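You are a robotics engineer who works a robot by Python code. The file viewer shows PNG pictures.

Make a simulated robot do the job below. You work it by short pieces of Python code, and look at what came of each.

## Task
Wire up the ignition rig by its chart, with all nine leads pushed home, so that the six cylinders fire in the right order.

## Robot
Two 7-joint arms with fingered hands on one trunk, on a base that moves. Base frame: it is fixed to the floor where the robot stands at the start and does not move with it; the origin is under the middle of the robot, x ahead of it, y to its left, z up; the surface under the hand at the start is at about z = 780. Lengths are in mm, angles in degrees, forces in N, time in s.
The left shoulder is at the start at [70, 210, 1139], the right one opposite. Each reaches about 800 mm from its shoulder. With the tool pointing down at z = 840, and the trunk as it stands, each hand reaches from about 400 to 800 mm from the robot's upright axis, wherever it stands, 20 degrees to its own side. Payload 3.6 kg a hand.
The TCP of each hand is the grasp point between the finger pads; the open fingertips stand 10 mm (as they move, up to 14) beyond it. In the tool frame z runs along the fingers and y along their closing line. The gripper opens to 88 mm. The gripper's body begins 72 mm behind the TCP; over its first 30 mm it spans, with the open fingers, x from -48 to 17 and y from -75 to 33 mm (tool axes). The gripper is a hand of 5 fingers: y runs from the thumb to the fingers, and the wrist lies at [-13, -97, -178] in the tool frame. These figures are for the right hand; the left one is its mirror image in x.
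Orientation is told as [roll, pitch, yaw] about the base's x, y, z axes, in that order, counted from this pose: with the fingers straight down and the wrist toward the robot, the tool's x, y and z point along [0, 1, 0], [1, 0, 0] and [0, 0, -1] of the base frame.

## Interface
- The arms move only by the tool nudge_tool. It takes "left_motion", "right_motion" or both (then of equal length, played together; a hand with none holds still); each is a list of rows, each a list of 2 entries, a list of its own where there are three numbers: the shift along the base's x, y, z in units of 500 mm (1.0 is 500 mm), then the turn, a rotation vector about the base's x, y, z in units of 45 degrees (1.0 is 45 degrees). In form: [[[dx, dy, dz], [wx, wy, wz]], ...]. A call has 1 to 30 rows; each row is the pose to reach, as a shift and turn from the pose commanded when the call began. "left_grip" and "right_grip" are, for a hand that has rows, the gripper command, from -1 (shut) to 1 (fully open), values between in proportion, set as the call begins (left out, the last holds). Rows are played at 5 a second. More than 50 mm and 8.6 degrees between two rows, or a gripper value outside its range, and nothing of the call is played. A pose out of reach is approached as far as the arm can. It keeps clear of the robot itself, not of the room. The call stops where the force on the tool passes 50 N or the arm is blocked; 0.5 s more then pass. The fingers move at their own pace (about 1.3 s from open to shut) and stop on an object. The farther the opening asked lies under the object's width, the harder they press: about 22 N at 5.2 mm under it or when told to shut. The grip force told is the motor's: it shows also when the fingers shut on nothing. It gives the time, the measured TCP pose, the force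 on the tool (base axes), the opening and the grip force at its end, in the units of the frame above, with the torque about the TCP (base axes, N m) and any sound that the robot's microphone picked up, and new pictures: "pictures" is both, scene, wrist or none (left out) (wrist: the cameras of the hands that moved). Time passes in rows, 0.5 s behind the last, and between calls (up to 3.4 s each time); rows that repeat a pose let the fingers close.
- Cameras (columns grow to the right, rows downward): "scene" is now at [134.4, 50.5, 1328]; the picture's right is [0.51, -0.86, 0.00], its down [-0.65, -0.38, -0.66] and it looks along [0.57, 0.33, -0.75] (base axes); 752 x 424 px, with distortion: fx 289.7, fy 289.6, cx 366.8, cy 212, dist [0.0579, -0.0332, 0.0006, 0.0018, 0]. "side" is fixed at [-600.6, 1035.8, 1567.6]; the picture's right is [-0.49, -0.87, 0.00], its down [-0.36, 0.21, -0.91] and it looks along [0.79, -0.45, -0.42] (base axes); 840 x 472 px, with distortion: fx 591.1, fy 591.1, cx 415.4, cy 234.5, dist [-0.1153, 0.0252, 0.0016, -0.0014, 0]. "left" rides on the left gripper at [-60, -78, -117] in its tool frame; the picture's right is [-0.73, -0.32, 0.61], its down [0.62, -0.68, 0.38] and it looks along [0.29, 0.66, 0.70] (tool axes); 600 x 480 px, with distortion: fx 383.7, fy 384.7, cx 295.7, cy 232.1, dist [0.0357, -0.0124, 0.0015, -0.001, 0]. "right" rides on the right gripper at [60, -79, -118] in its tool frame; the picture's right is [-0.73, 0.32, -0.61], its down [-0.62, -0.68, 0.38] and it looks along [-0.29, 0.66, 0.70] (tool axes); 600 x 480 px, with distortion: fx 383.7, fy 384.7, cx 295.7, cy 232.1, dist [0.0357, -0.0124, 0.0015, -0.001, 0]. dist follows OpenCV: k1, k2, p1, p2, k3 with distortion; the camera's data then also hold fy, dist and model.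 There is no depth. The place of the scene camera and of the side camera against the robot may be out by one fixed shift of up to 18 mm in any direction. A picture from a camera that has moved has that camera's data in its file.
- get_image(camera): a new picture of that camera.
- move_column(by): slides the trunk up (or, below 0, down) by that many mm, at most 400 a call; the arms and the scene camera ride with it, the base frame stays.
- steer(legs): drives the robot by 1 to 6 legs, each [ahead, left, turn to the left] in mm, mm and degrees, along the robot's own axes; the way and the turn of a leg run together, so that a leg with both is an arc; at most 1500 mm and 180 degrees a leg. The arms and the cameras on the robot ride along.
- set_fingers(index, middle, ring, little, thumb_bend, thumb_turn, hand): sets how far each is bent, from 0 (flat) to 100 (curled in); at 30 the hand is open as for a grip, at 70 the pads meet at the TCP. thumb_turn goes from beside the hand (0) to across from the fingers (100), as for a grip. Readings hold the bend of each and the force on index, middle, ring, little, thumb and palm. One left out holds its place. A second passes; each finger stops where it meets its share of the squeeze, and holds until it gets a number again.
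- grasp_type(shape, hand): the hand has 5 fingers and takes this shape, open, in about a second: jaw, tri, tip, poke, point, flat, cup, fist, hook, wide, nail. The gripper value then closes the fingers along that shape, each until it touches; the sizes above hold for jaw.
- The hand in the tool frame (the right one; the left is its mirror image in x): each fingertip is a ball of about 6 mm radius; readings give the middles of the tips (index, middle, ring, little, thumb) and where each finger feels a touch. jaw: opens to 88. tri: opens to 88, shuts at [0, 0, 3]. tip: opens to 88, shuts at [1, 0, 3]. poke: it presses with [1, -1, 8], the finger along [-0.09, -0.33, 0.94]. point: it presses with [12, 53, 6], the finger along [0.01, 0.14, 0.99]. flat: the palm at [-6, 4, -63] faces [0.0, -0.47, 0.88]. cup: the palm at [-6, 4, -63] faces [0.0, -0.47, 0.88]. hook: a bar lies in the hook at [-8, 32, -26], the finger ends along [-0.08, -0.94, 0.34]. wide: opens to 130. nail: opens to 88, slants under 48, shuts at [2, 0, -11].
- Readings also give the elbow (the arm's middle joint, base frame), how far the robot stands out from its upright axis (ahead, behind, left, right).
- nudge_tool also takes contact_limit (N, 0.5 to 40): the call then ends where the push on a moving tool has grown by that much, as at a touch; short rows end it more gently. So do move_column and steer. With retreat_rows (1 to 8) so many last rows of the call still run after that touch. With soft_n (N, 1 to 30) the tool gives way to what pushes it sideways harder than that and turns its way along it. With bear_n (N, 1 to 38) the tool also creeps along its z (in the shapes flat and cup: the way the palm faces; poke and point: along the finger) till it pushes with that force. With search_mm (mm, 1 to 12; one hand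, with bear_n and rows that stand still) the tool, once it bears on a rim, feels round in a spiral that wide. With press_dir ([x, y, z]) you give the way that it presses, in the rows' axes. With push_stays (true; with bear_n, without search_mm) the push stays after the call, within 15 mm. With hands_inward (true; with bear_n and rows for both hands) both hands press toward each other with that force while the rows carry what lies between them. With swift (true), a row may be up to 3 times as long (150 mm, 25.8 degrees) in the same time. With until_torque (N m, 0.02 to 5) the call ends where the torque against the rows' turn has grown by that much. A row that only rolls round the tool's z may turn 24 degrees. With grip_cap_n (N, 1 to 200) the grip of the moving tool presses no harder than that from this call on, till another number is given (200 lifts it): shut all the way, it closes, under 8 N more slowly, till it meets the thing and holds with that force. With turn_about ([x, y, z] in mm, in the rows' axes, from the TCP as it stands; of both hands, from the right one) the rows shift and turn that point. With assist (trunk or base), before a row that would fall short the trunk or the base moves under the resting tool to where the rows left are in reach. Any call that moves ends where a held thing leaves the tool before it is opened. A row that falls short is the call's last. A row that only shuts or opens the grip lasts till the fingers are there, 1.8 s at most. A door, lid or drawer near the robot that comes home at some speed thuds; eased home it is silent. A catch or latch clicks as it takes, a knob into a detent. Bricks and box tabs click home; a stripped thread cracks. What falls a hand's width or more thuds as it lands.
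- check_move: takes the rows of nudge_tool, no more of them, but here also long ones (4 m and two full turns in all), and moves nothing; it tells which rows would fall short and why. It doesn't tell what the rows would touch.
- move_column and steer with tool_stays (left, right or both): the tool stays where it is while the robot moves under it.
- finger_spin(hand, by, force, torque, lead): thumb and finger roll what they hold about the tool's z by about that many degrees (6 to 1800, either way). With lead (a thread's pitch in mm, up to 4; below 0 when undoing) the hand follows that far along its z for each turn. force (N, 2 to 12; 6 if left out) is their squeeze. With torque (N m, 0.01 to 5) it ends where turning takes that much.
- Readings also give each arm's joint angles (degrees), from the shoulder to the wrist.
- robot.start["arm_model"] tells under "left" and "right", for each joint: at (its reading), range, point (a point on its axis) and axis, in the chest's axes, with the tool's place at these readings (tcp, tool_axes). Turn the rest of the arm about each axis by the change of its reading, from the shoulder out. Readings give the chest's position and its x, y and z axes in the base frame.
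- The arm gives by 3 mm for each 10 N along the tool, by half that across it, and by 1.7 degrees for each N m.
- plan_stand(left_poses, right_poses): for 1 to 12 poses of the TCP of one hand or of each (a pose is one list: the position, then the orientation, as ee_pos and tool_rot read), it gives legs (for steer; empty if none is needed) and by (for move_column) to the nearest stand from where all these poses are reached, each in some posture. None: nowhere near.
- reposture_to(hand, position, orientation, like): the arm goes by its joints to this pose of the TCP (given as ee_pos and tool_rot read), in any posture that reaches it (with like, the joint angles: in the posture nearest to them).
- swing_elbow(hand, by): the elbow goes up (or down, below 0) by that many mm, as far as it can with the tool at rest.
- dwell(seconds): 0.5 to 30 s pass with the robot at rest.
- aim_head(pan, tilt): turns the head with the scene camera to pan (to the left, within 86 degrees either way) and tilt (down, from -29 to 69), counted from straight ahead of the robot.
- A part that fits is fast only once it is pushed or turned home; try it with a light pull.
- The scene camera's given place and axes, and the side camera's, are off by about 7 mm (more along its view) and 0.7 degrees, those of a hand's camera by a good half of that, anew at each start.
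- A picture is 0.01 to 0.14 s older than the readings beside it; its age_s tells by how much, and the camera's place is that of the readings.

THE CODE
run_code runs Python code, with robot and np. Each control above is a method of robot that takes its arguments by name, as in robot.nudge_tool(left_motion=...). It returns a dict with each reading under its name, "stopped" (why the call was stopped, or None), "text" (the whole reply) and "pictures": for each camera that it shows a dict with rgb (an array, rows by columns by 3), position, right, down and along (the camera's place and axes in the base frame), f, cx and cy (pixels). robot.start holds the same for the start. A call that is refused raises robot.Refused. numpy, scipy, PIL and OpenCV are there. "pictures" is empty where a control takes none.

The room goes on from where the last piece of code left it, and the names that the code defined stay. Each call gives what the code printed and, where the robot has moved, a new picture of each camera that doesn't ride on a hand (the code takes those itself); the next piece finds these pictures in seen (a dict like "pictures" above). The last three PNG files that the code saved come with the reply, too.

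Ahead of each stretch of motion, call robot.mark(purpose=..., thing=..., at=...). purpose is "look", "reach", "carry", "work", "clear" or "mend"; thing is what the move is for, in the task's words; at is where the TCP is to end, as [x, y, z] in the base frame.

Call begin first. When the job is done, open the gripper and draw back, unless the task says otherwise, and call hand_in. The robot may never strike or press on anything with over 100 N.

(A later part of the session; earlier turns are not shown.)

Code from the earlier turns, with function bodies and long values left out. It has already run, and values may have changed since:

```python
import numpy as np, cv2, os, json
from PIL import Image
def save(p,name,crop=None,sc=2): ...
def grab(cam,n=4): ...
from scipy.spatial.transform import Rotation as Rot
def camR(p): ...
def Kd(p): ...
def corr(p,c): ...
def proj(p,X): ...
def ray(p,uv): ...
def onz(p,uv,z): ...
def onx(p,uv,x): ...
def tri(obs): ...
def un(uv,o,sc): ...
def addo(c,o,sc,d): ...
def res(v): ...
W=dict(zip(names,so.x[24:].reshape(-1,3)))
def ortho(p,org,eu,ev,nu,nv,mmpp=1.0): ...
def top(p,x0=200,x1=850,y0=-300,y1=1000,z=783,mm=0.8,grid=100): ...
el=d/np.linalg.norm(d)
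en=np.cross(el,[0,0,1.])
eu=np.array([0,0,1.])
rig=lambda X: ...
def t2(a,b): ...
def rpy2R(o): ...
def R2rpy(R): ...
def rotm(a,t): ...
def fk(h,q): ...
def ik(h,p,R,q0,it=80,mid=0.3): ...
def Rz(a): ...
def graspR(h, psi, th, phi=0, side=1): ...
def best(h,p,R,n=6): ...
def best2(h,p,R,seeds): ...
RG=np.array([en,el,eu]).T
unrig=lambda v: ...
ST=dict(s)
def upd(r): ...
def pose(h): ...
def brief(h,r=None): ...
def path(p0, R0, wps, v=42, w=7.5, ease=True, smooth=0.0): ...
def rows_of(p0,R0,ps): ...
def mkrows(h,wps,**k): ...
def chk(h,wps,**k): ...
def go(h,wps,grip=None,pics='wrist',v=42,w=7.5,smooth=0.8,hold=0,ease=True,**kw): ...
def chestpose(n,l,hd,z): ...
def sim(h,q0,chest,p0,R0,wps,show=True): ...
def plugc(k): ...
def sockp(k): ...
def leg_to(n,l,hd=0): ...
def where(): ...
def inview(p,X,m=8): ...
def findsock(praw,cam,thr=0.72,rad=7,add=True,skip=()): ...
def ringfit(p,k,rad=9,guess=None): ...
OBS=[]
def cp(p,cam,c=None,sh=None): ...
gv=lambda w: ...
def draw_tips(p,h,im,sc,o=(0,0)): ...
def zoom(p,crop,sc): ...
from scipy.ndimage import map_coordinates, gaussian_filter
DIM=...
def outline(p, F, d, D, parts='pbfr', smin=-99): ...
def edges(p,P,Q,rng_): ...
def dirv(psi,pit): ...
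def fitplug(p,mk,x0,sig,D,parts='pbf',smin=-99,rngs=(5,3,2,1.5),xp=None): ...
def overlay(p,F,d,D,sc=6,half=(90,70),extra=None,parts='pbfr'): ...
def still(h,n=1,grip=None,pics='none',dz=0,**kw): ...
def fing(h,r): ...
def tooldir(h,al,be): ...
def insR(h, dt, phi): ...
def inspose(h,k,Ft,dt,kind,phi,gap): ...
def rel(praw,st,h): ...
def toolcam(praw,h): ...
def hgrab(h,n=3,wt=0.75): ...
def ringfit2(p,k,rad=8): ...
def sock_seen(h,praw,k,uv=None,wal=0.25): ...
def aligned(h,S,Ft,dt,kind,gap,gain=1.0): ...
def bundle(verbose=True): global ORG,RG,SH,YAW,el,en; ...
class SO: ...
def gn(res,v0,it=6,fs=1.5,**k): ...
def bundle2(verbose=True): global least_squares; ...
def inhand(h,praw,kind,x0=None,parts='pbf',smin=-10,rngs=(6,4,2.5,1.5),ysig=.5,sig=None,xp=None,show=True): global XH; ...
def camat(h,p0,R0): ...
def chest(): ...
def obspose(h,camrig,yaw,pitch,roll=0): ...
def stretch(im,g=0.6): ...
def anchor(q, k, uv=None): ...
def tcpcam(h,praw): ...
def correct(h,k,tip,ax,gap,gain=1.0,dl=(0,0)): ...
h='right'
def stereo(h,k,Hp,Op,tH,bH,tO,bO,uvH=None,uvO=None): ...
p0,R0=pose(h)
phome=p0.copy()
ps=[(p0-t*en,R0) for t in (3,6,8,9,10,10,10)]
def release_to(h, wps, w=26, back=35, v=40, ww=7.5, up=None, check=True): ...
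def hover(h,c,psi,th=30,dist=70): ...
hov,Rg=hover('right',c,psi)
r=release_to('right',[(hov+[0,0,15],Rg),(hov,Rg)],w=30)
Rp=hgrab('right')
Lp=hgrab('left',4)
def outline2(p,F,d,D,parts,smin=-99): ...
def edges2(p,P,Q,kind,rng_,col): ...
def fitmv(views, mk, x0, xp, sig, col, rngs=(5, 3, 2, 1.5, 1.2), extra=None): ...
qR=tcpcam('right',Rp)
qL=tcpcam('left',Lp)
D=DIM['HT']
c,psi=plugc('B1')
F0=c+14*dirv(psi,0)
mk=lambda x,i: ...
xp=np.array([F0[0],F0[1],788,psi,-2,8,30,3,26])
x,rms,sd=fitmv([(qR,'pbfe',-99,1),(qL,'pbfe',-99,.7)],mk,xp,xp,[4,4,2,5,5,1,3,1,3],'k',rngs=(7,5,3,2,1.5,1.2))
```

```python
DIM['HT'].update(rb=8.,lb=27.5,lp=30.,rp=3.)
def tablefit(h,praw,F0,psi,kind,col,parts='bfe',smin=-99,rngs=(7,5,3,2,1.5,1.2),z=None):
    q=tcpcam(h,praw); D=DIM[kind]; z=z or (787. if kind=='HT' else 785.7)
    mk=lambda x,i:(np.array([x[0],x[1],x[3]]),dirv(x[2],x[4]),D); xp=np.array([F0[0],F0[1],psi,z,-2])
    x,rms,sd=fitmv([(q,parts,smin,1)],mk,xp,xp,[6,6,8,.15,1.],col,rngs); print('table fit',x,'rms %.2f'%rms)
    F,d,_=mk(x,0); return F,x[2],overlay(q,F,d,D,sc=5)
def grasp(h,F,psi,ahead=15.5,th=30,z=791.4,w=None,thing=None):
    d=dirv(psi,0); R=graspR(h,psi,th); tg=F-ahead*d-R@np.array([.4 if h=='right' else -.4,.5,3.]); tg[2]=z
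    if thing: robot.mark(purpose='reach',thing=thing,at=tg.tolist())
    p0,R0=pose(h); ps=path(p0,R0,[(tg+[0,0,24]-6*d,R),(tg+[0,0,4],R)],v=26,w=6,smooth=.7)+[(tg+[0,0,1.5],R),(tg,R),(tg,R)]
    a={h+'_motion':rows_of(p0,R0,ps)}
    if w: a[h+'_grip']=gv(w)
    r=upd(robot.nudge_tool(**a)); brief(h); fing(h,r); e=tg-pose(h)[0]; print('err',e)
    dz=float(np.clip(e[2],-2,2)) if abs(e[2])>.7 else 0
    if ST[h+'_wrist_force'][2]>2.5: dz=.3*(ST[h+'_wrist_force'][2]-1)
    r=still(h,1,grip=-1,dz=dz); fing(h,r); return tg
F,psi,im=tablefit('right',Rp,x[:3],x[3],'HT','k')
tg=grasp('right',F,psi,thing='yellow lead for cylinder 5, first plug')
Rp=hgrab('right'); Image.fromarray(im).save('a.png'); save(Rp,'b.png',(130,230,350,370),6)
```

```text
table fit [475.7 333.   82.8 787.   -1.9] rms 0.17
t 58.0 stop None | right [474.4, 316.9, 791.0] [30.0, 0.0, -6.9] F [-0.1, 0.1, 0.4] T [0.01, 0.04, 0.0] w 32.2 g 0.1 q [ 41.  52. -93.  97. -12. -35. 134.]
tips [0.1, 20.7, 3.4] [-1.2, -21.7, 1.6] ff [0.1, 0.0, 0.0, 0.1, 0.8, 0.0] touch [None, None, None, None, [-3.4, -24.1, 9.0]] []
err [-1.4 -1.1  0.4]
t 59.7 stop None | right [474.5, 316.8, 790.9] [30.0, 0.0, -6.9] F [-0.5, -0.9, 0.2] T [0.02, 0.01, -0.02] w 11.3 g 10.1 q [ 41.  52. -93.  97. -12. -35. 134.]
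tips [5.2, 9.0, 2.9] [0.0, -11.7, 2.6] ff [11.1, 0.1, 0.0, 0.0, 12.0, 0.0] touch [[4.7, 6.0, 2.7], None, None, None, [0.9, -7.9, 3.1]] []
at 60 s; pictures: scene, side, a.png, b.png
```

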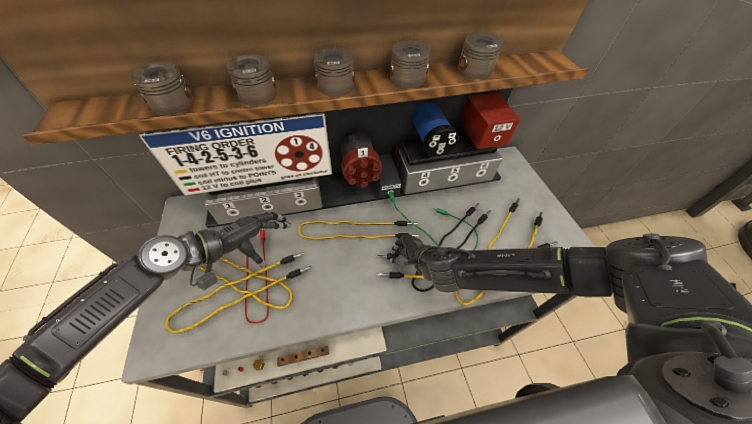

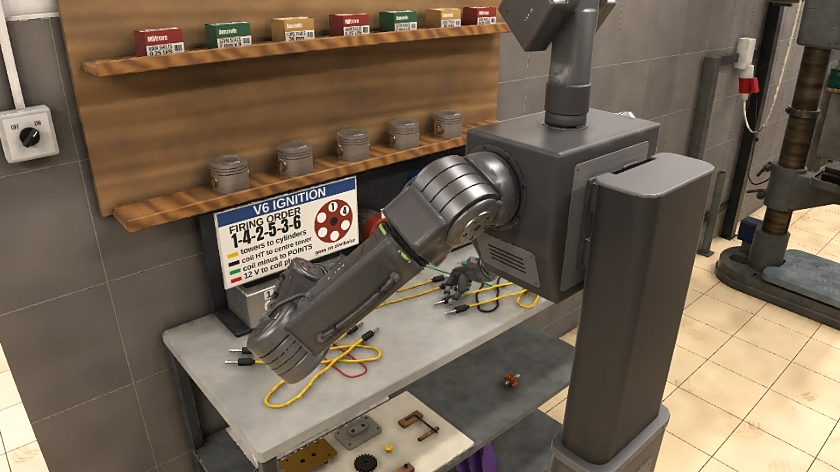

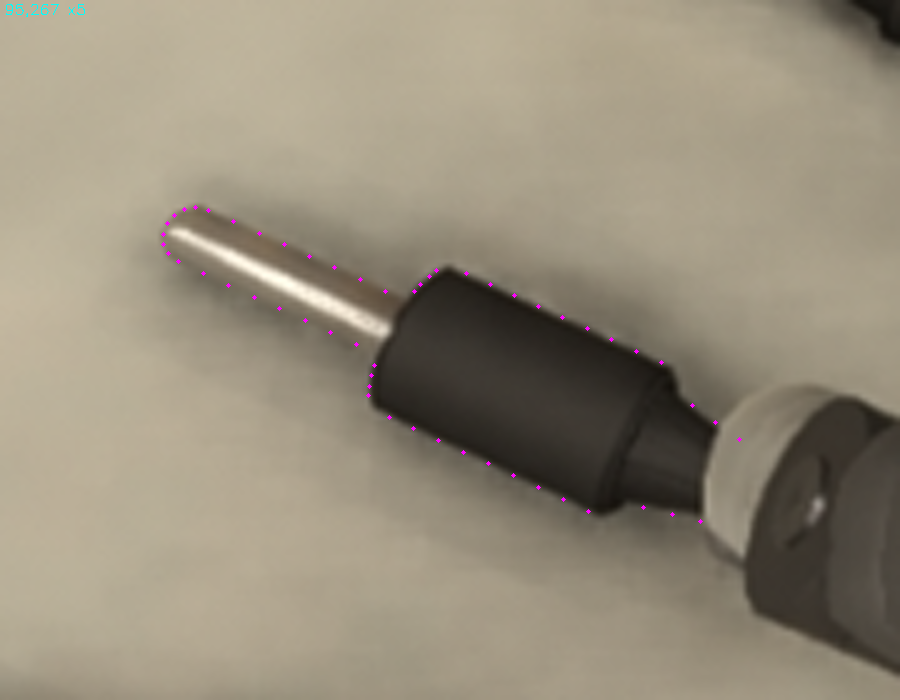

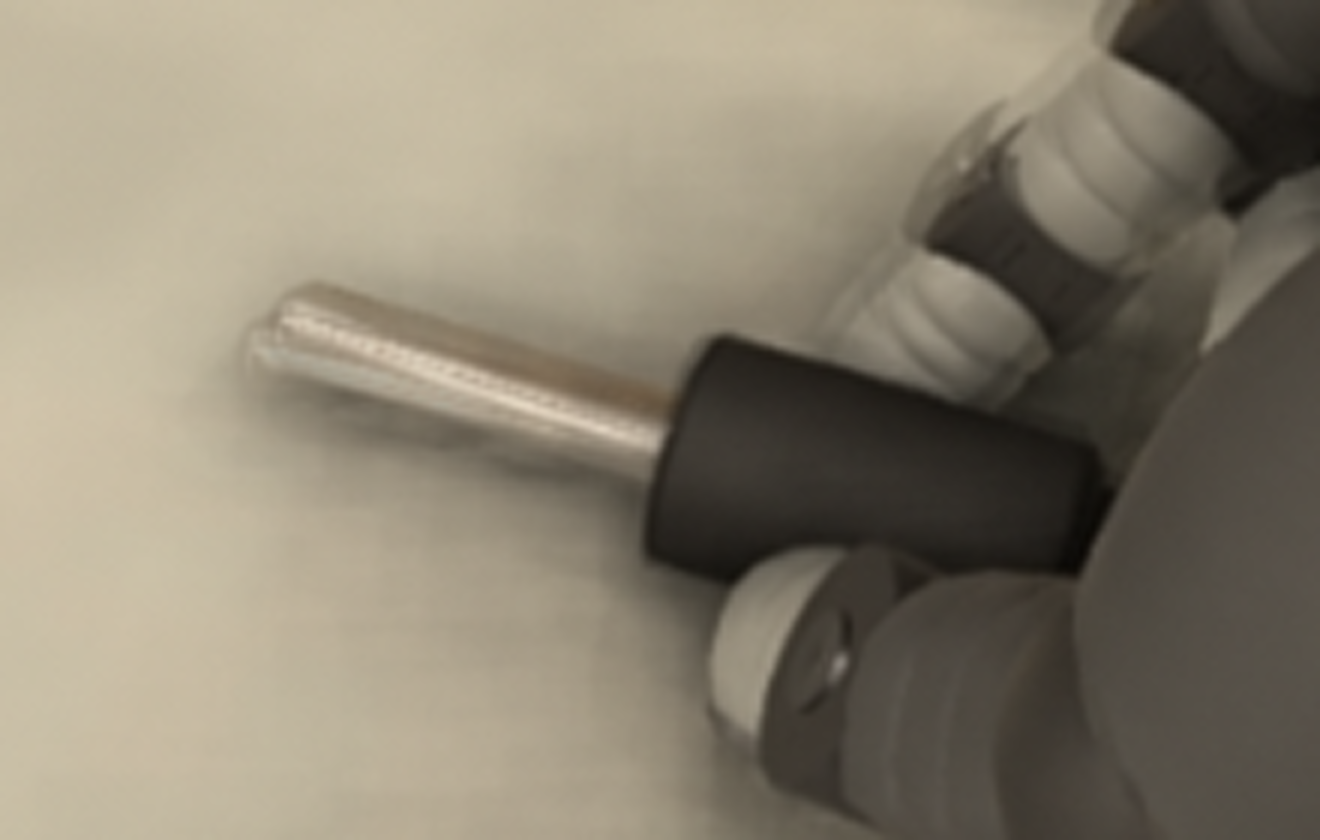

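```python
def inhand2(h,praw,kind,col,tipuv=None,baseuv=None,pitch=32,parts='bf',smin=-20,show=True,psig=4):
    q=toolcam(praw,h); D=DIM[kind]; sx=1 if h=='right' else -1; m=np.array([.5*sx,0,2.6])
    def mk(x,i=0):
        d=tooldir(h,x[3],x[4]); up=np.cross([0,1.,0],d); up*=-np.sign(up[2])/np.linalg.norm(up)
        return m+x[0]*d+np.array([0,x[1],0])+x[2]*up,d,D
    xp=np.array([15,0.3,-.5,pitch,0.]); sig=np.array([6,1.2,1.2,psig,8]); x0=xp; ex=None
    if tipuv is not None:
        ex=lambda x:(proj(q,mk(x)[0]+D['lp']*mk(x)[1])[0]-tipuv)/.7
        def f(x):
            F,d,_=mk(x); r=[ex(x),(x-xp)/sig]
            if baseuv is not None: r.append((proj(q,F+2*d)[0]-baseuv)/2)
            return np.concatenate(r)
        x0=gn(f,xp,it=7).x
    x,rms,sd=fitmv([(q,parts,smin,1)],mk,x0,xp,sig,col,(8,6,4,2.5,1.5,1.2) if tipuv is None else (4,2.5,1.5,1.2),ex)
    F,d,_=mk(x)
    if show: print('in hand: ahead,y,up,pitch,yaw',x,'rms %.2f'%rms,'sd',sd,'tip',F+D['lp']*d)
    return F,d,overlay(q,F,d,D,half=(110,70))
Rp=hgrab('right'); Ft,dt,im=inhand2('right',Rp,'HT','k',parts='bfe',smin=-10); Image.fromarray(im).save('a.png')
p0,R0=pose('right'); print('z of front, tip',(p0+R0@Ft)[2],(p0+R0@(Ft+30*dt))[2])
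def okpath(h,wps,**k):
    rows=mkrows(h,wps,**k); t=robot.check_move(**{h+'_motion':rows[:30]})['text']; return len(rows),t.split('\n')[0][:400]
for phi in (15,30,45,60):
    pp,Ri=inspose('right','T5',Ft,dt,'HT',phi,7); pe,_=inspose('right','T5',Ft,dt,'HT',phi,-36)
    print(phi,okpath('right',[(p0+[0,0,45],R0),(pp-30*en,Ri),(pp,Ri),(pe,Ri)]))
    sim('right',ST['right_joint angles'],chest(),p0,R0,[(pp,Ri),(pe,Ri)])
```

```text
in hand: ahead,y,up,pitch,yaw [13.7  0.4 -1.7 35.4 -2.5] rms 0.14 sd [0.2 0.4 0.6 1.8 1. ] tip [35.1 -1.5 29.3]
z of front, tip 785.937094055289 783.1009109707746
15 (15, 'every row is in reach')
[-52.6  -0.4 869.6] err 0.0 worst 0.0 margin 6 [ 24. -15.  -4.  73. -43. -75. 119.] elbow [ 214. -132. -260.]
[ -9.6  -0.4 869.6] err 0.0 worst 0.0 margin 10 [ 34. -13.  -4.  57. -41. -71. 124.] elbow [ 259. -142. -232.]
30 (15, 'every row is in reach')
[-52.6  -1.3 869.4] err 0.0 worst 0.0 margin 5 [ 23. -10.  -2.  78. -24. -76. 117.] elbow [ 213. -157. -267.]
[ -9.6  -1.3 869.4] err 0.0 worst 0.0 margin 9 [ 32.  -8.  -3.  63. -22. -72. 120.] elbow [ 255. -165. -241.]
45 (16, 'every row is in reach')
[-52.6  -2.1 868.9] err 0.0 worst 0.0 margin 5 [ 23.   2.  -9.  79.   2. -76. 124.] elbow [ 214. -217. -271.]
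[ -9.6  -2.1 868.9] err 0.0 worst 0.0 margin 10 [ 32.   1.  -9.  65.   3. -71. 124.] elbow [ 255. -212. -245.]
60 (17, 'every row is in reach')
[-52.6  -2.8 868.3] err 0.0 worst 0.0 margin 13 [ 24.  14. -17.  78.  28. -68. 132.] elbow [ 216. -278. -263.]
[ -9.6  -2.8 868.3] err 0.0 worst 0.0 margin 17 [ 33.  12. -18.  63.  30. -64. 128.] elbow [ 256. -264. -239.]
at 60 s; pictures: scene, side, a.png
```

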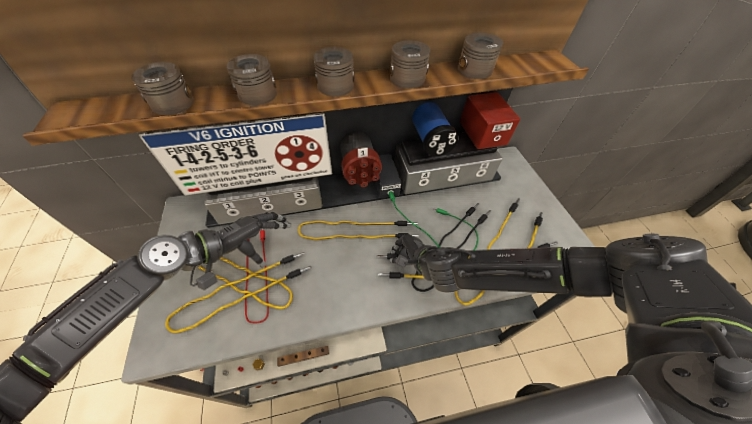

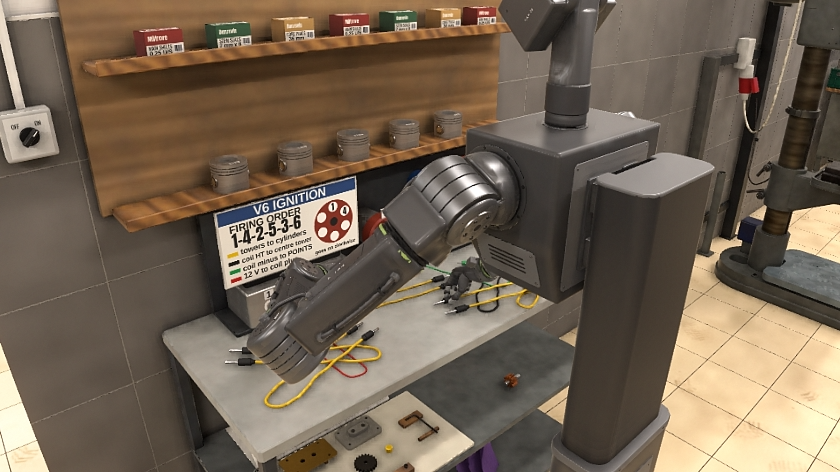

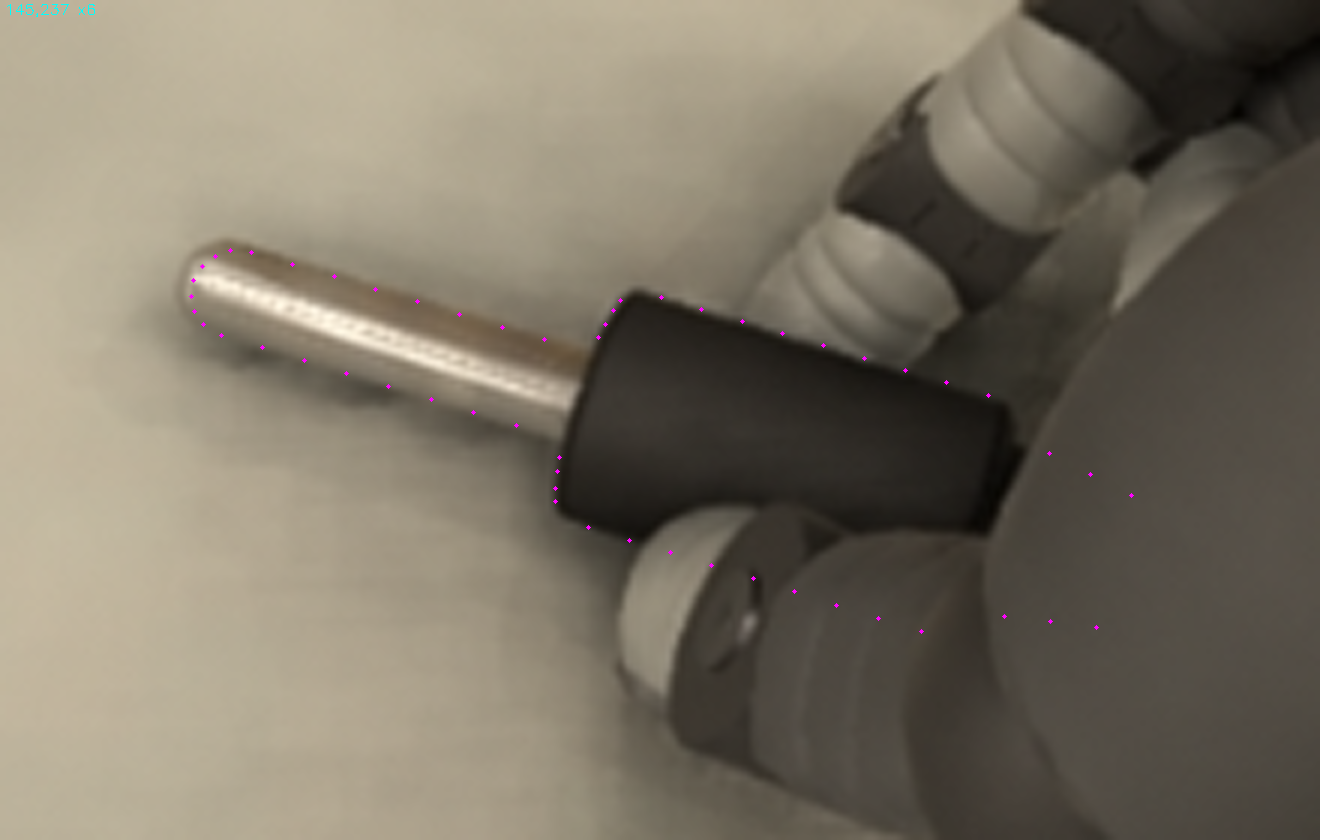

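```python
def settle(h,n=3):
    # pictures until the view has stopped changing
    a=robot.get_image(camera=h)['pictures'][h]['rgb'].astype(float)
    for i in range(4):
        b=robot.get_image(camera=h)['pictures'][h]['rgb'].astype(float)
        dd=np.abs(cv2.blur(a-b,(5,5))[230:380,130:350]).max(); a=b
        if dd<7: break
    return hgrab(h,n)
def look2(h,k,kind,no=8,scO=14,scH=8):
    o='left' if h=='right' else 'right'; Hp=settle(h); Op=hgrab(o,no); out={}
    for nm,hh,p,sc,sz in (('H',h,Hp,scH,(170,100)),('O',o,Op,scO,(100,60))):
        q=tcpcam(hh,p); c=proj(q,W[k]-(22 if kind=='HT' else 14)*en)[0]; x0=int(np.clip(c[0]-sz[0]/2,0,600-sz[0])); y0=int(np.clip(c[1]-sz[1]/2,0,480-sz[1]))
        im=zoom(p,(x0,y0,x0+sz[0],y0+sz[1]),sc); im=stretch(im,.7)
        out[nm]=(p,(x0,y0),sc); Image.fromarray(im).save(nm+'.png')
    global LK; LK=out; return Hp,Op
def clicks(h,k,tH,bH,tO,bO,sH=None,sO=None):
    u=lambda v,nm:None if v is None else un(v,LK[nm][1],LK[nm][2])
    return stereo(h,k,LK['H'][0],LK['O'][0],u(tH,'H'),u(bH,'H'),u(tO,'O'),u(bO,'O'),u(sH,'H'),u(sO,'O'))
h='right'; Ft,dt,im=inhand2('right',Rp,'HT','k',parts='bfe',smin=-10,psig=1.2)
pp,Ri=inspose(h,'T5',Ft,dt,'HT',35,7)
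robot.mark(purpose='carry',thing='yellow lead to the bottom tower (cylinder 5)',at=pp.tolist())
r=go(h,[(p0+[0,0,45],R0),(pp-28*en,Ri),(pp,Ri)],v=34,w=7,hold=1,pics='none'); fing(h,r)
Hp,Op=look2(h,'T5','HT'); save(Hp,'a.png')
```

```text
in hand: ahead,y,up,pitch,yaw [13.7  0.3 -1.7 32.5 -3.6] rms 0.16 sd [0.1 0.3 0.6 1.1 1. ] tip [36.4 -2.4 27.5]
t 63.8 stop None | right [604.2, 379.7, 868.0] [29.6, 34.8, -83.0] F [-0.3, -0.9, 0.4] T [0.05, 0.02, 0.06] w 12.4 g 10.2 q [ 51.  29. -72.  78.  35. -71. 164.]
tips [0.8, 10.4, 3.3] [2.3, -12.1, 2.2] ff [8.9, 0.0, 0.1, 0.1, 8.7, 0.0] touch [[0.3, 7.6, 2.7], None, None, None, [2.3, -8.7, 2.3]] []
at 65 s; pictures: scene, side, H.png, O.png, a.png
```

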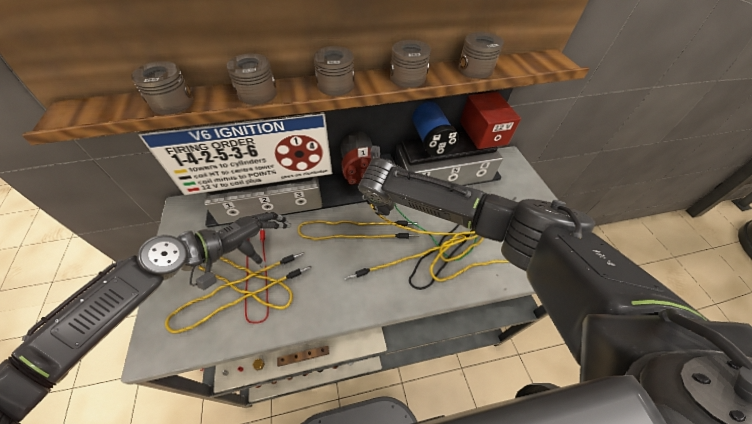

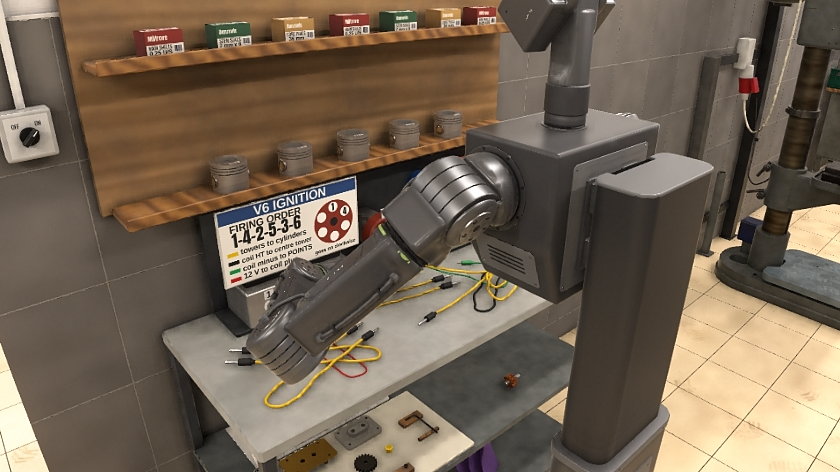

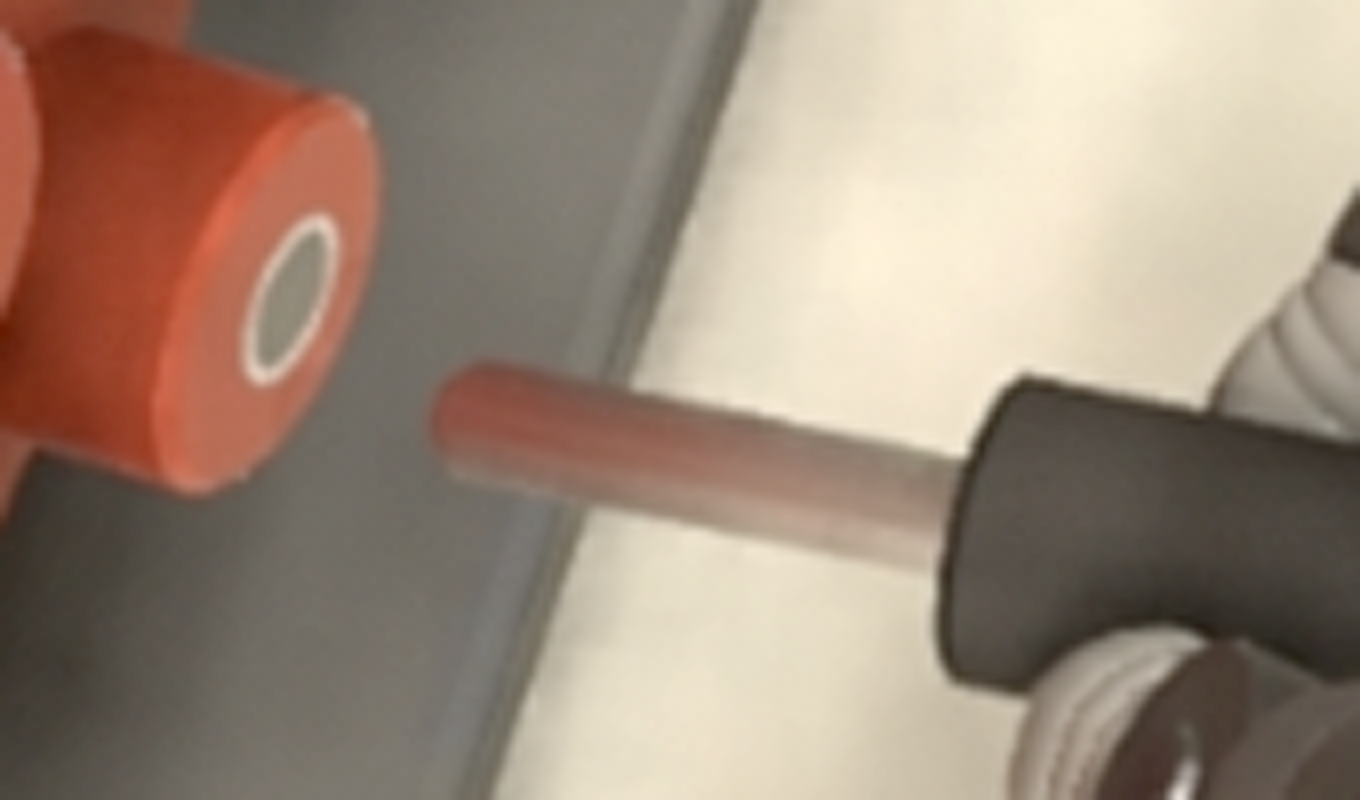

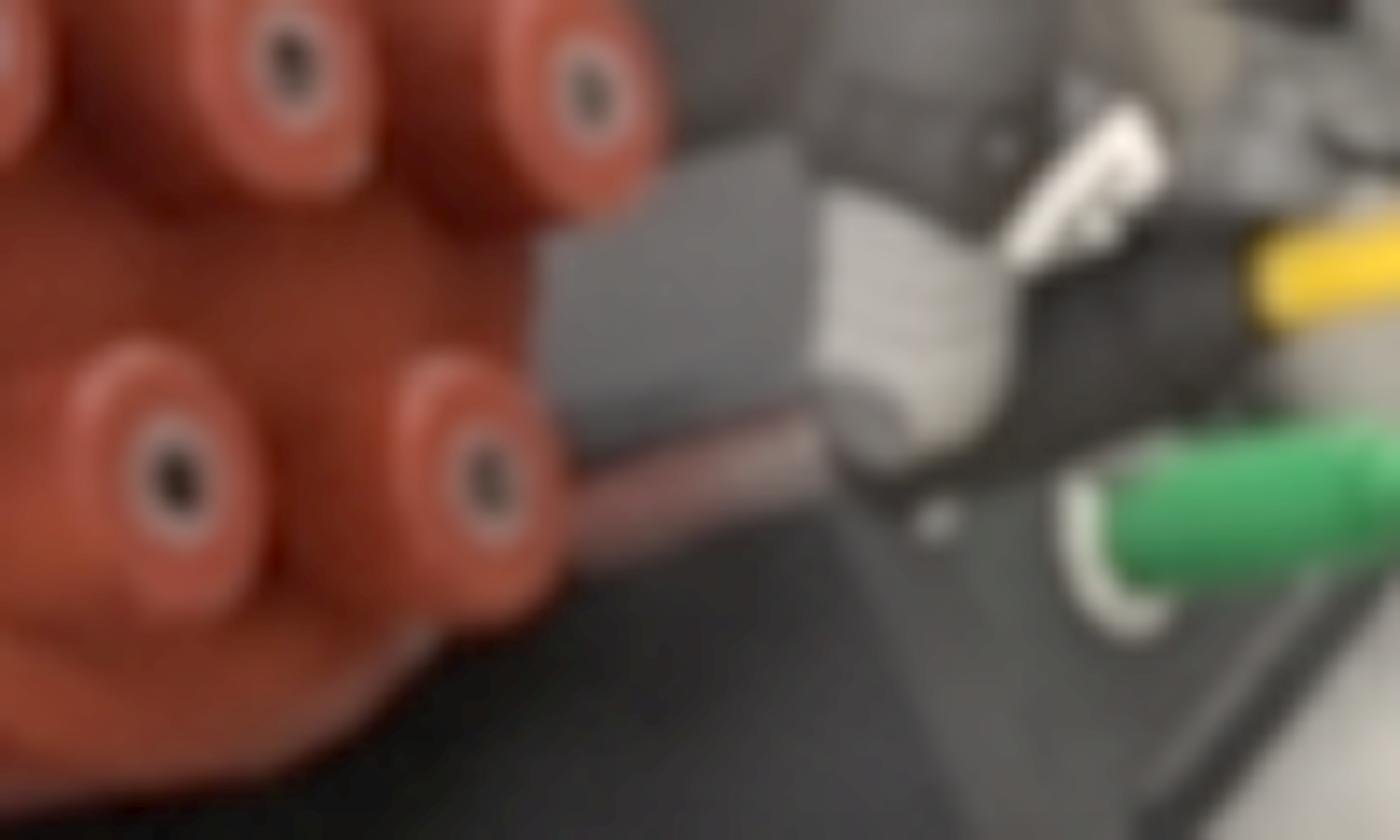

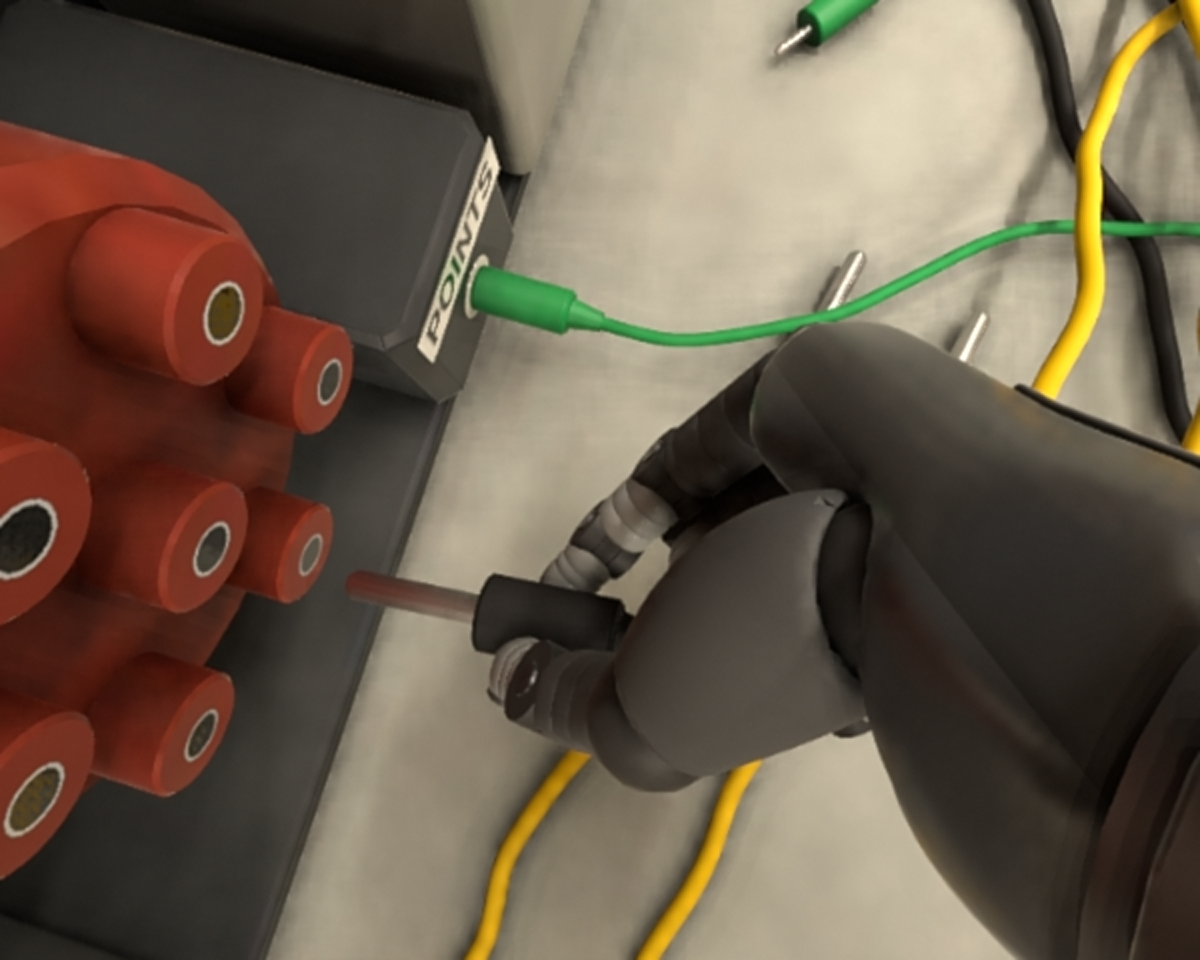

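```python
T=findsock(Hp,'right',rad=6,thr=.9,skip=('pts',)); bundle2(False)
tip,ax=clicks(h,'T5',(430,412),(950,516),(555,533),(1255,290),sH=(291,299),sO=(490,478))
u=lambda v,nm:un(v,LK[nm][1],LK[nm][2])
Ft,dt,im=inhand2(h,Hp,'HT','k',tipuv=u((430,412),'H'),parts='bfe',smin=-10,psig=10)
def showO(h,k,tip,ax,kind,sO=None):
    o='left' if h=='right' else 'right'; p,o0,sc=LK['O']; q,_=anchor(tcpcam(o,p),k,None if sO is None else u(sO,'O')); im=np.array(Image.open('O.png')); D=DIM[kind]
    for uv in proj(q,outline(q,tip-D['lp']*ax,ax,D,'pbfr')[0]): cv2.circle(im,tuple(np.round((uv-o0+.5)*sc-.5).astype(int)),3,(0,255,255),-1)
    Image.fromarray(im).save('b.png')
showO(h,'T5',tip,ax,'HT'); Image.fromarray(im).save('a.png')
```

```text
right T4(0.2,0.0|0.91) T2(0.2,-0.5|0.99) T5(0.5,-1.0|0.98) T3(0.8,-0.5|0.98) TC(0.2,-0.2|0.99)
anchor shifts [ 0.3 -0.5  0.1] [-0.2 -0.1 -0.1] | tip-socket [-7.4  3.8 -4.2] axis l,z [ 6.2 -4.4] obs px resid [ 0.3 -0.1]
tool tip [34.7 -4.4 31.7] pitch 39.4 yaw -6.2
in hand: ahead,y,up,pitch,yaw [14.4 -0.1 -0.3 38.6 -6.2] rms 0.19 sd [0.2 0.3 0.5 0.8 0.5] tip [34.8 -4.8 30.4]
at 65 s; pictures: b.png, a.png
```

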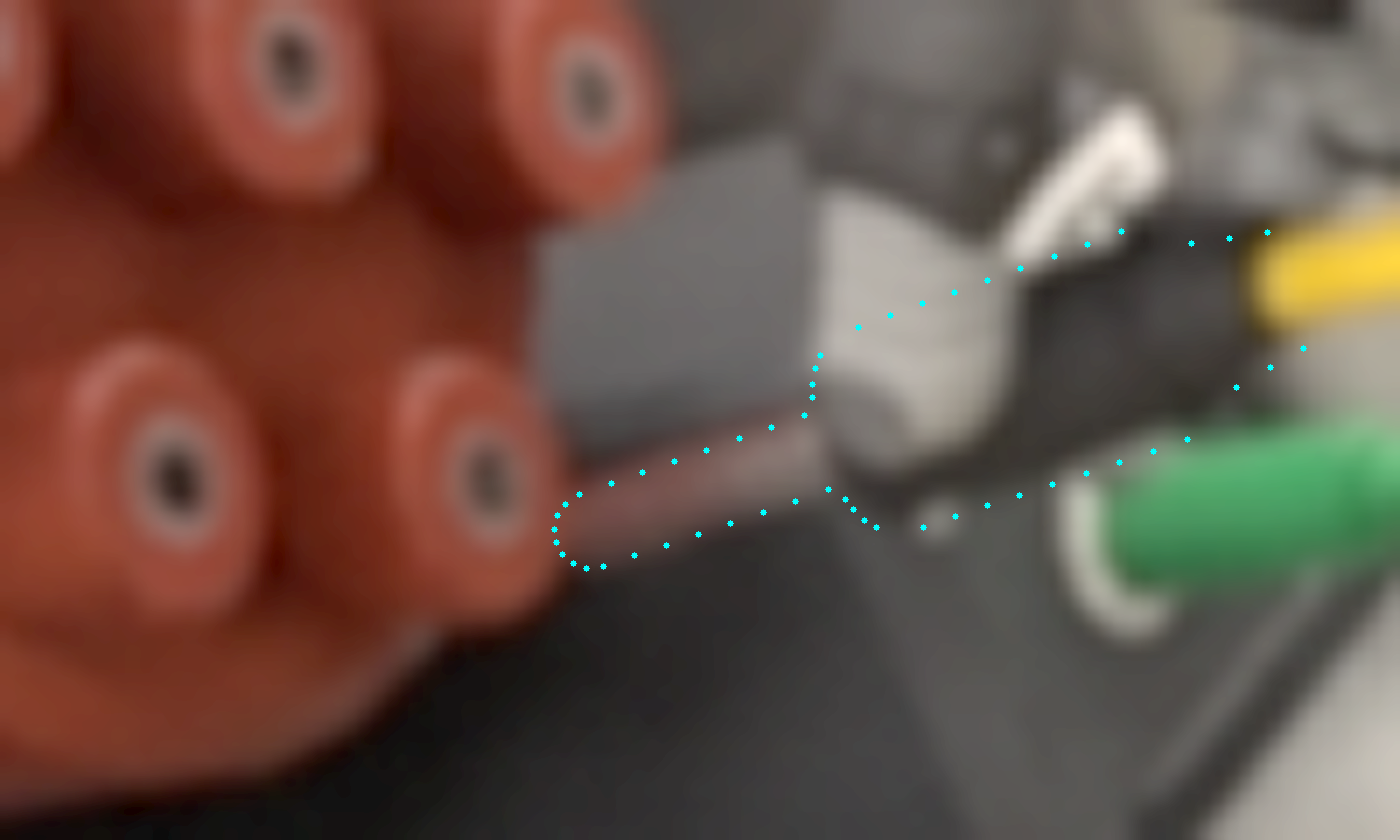

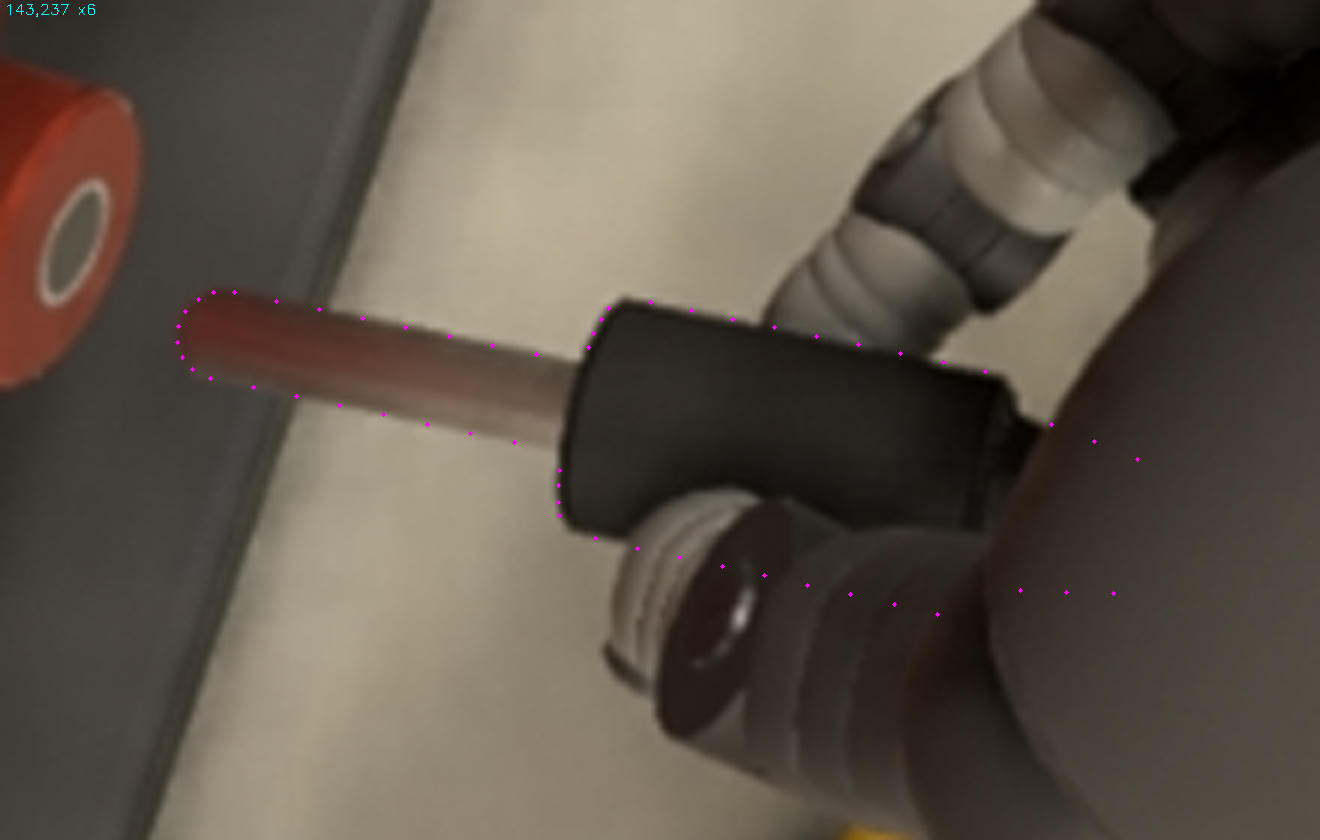

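```python
def approach(h,k,kind,tip,ax,gap=2.2,gain=.9,roll=0,dl=(0,0)):
    p0,R0=pose(h); dR=rotm(en,np.radians(roll))@Rot.from_rotvec(gain*np.cross(ax,en)).as_matrix(); tgt=W[k]-gap*en+dl[0]*el+dl[1]*eu
    pa,Ra=tgt+dR@(p0-tip),dR@R0
    r=go(h,[(pa,Ra)],v=5,w=3.5,hold=1,pics='none'); fing(h,r); print('tracking',RG.T@(pose(h)[0]-pa))
    return look2(h,k,kind)
Hp,Op=approach(h,'T5','HT',tip,ax,roll=-3)
```

```text
t 65.9 stop None | right [609.1, 381.8, 869.6] [35.1, 32.3, -85.7] F [-0.7, 0.1, -0.5] T [0.04, 0.01, 0.03] w 10.6 g 10.5 q [ 51.  27. -73.  78.  27. -74. 173.]
tips [-0.3, 11.7, 3.5] [-1.4, -12.7, 1.9] ff [9.0, 0.0, 0.0, 0.0, 8.8, 0.1] touch [[0.0, 6.3, 2.9], None, None, None, [-0.2, -7.4, 3.2]] []
tracking [0.6 0.1 0.6]
at 69 s; pictures: scene, side, H.png, O.png
```

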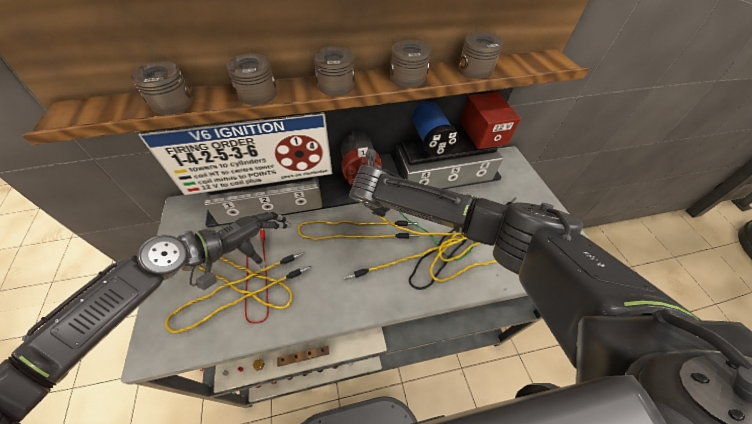

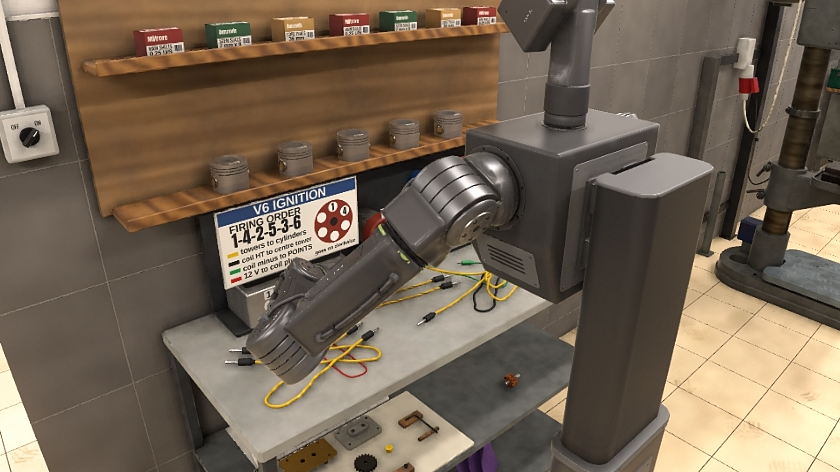

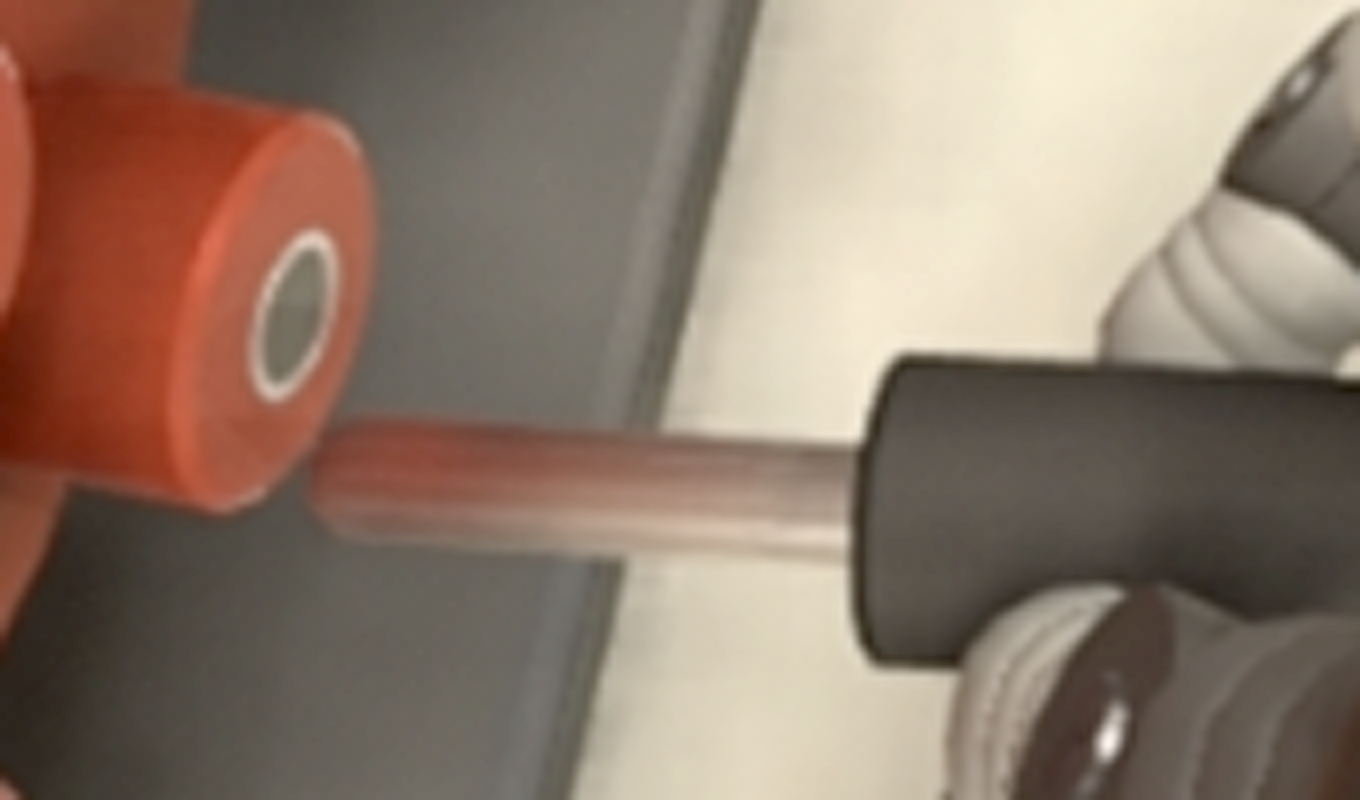

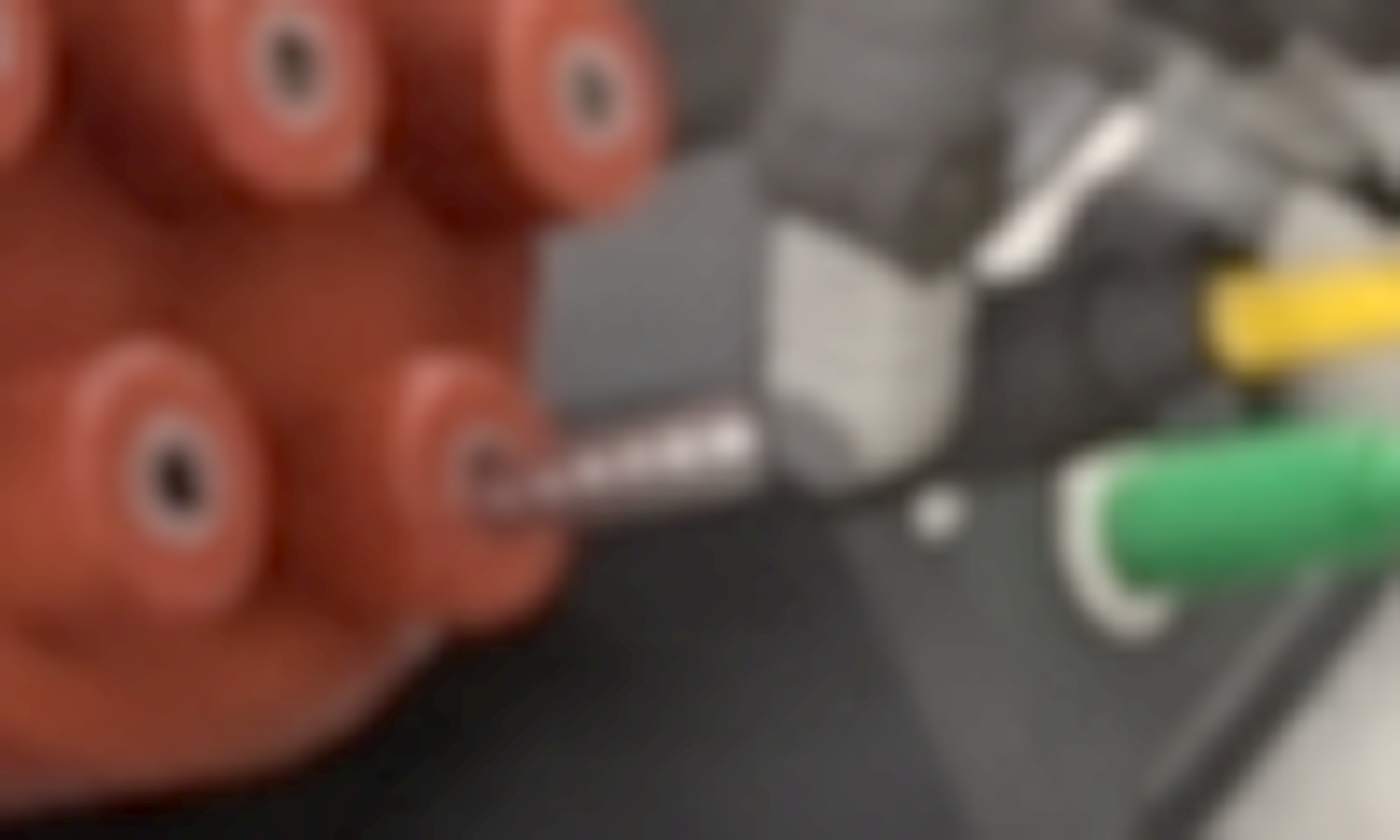

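```python
ims=[]
for i in range(6):
    r=upd(robot.dwell(seconds=0.5)); p=robot.get_image(camera='right')['pictures']['right']
    print(r['time_s'],r['right_fingertips'][0],r['right_fingertips'][4],r['right_bend'],r['right_gripper_force'],r['right_finger forces'],r['right_wrist_force'],r['right_wrist_torque'])
    im=zoom(p,(150,255,330,355),4); im[::40,:,:]=(0,255,255); im[:,::40,:]=(0,255,255); ims.append(im)
Image.fromarray(np.vstack([np.hstack(ims[i:i+2]) for i in (0,2,4)])).save('a.png')
```

```text
73.4 [-0.3, 11.7, 3.5] [-1.4, -12.7, 1.9] [65.0, 100.0, 100.0, 100.0, 65.0, 100.0] 9.8 [9.2, 0.1, 0.0, 0.0, 8.9, 0.0] [-0.2, 0.4, -0.3] [-0.02, 0.0, 0.04]
74.2 [-0.3, 11.7, 3.5] [-1.4, -12.7, 1.9] [65.0, 100.0, 100.0, 100.0, 65.0, 100.0] 10.3 [9.1, 0.0, 0.1, 0.1, 9.0, 0.0] [-0.1, 0.1, -0.2] [0.01, 0.01, 0.05]
75.1 [-0.3, 11.7, 3.5] [-1.4, -12.7, 1.9] [65.0, 100.0, 100.0, 100.0, 65.0, 100.0] 9.6 [9.1, 0.0, 0.1, 0.1, 8.9, 0.0] [0.1, 0.4, 0.1] [0.03, -0.02, 0.01]
75.9 [-0.3, 11.7, 3.5] [-1.4, -12.7, 1.9] [65.0, 100.0, 100.0, 100.0, 65.0, 100.0] 9.8 [9.1, 0.1, 0.0, 0.1, 8.9, 0.1] [0.4, -0.4, -0.2] [0.0, 0.0, 0.04]
76.7 [-0.3, 11.7, 3.5] [-1.4, -12.7, 1.9] [65.0, 100.0, 100.0, 100.0, 65.0, 100.0] 10.2 [9.3, 0.1, 0.0, 0.0, 8.8, 0.0] [0.7, -0.1, -0.5] [0.0, -0.04, 0.0]
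77.6 [-0.3, 11.7, 3.5] [-1.4, -12.7, 1.9] [65.0, 100.0, 100.0, 100.0, 65.0, 100.0] 9.8 [9.1, 0.0, 0.0, 0.1, 8.9, 0.0] [0.3, 0.4, -0.5] [-0.02, 0.01, 0.03]
at 78 s; pictures: scene, side, a.png
```

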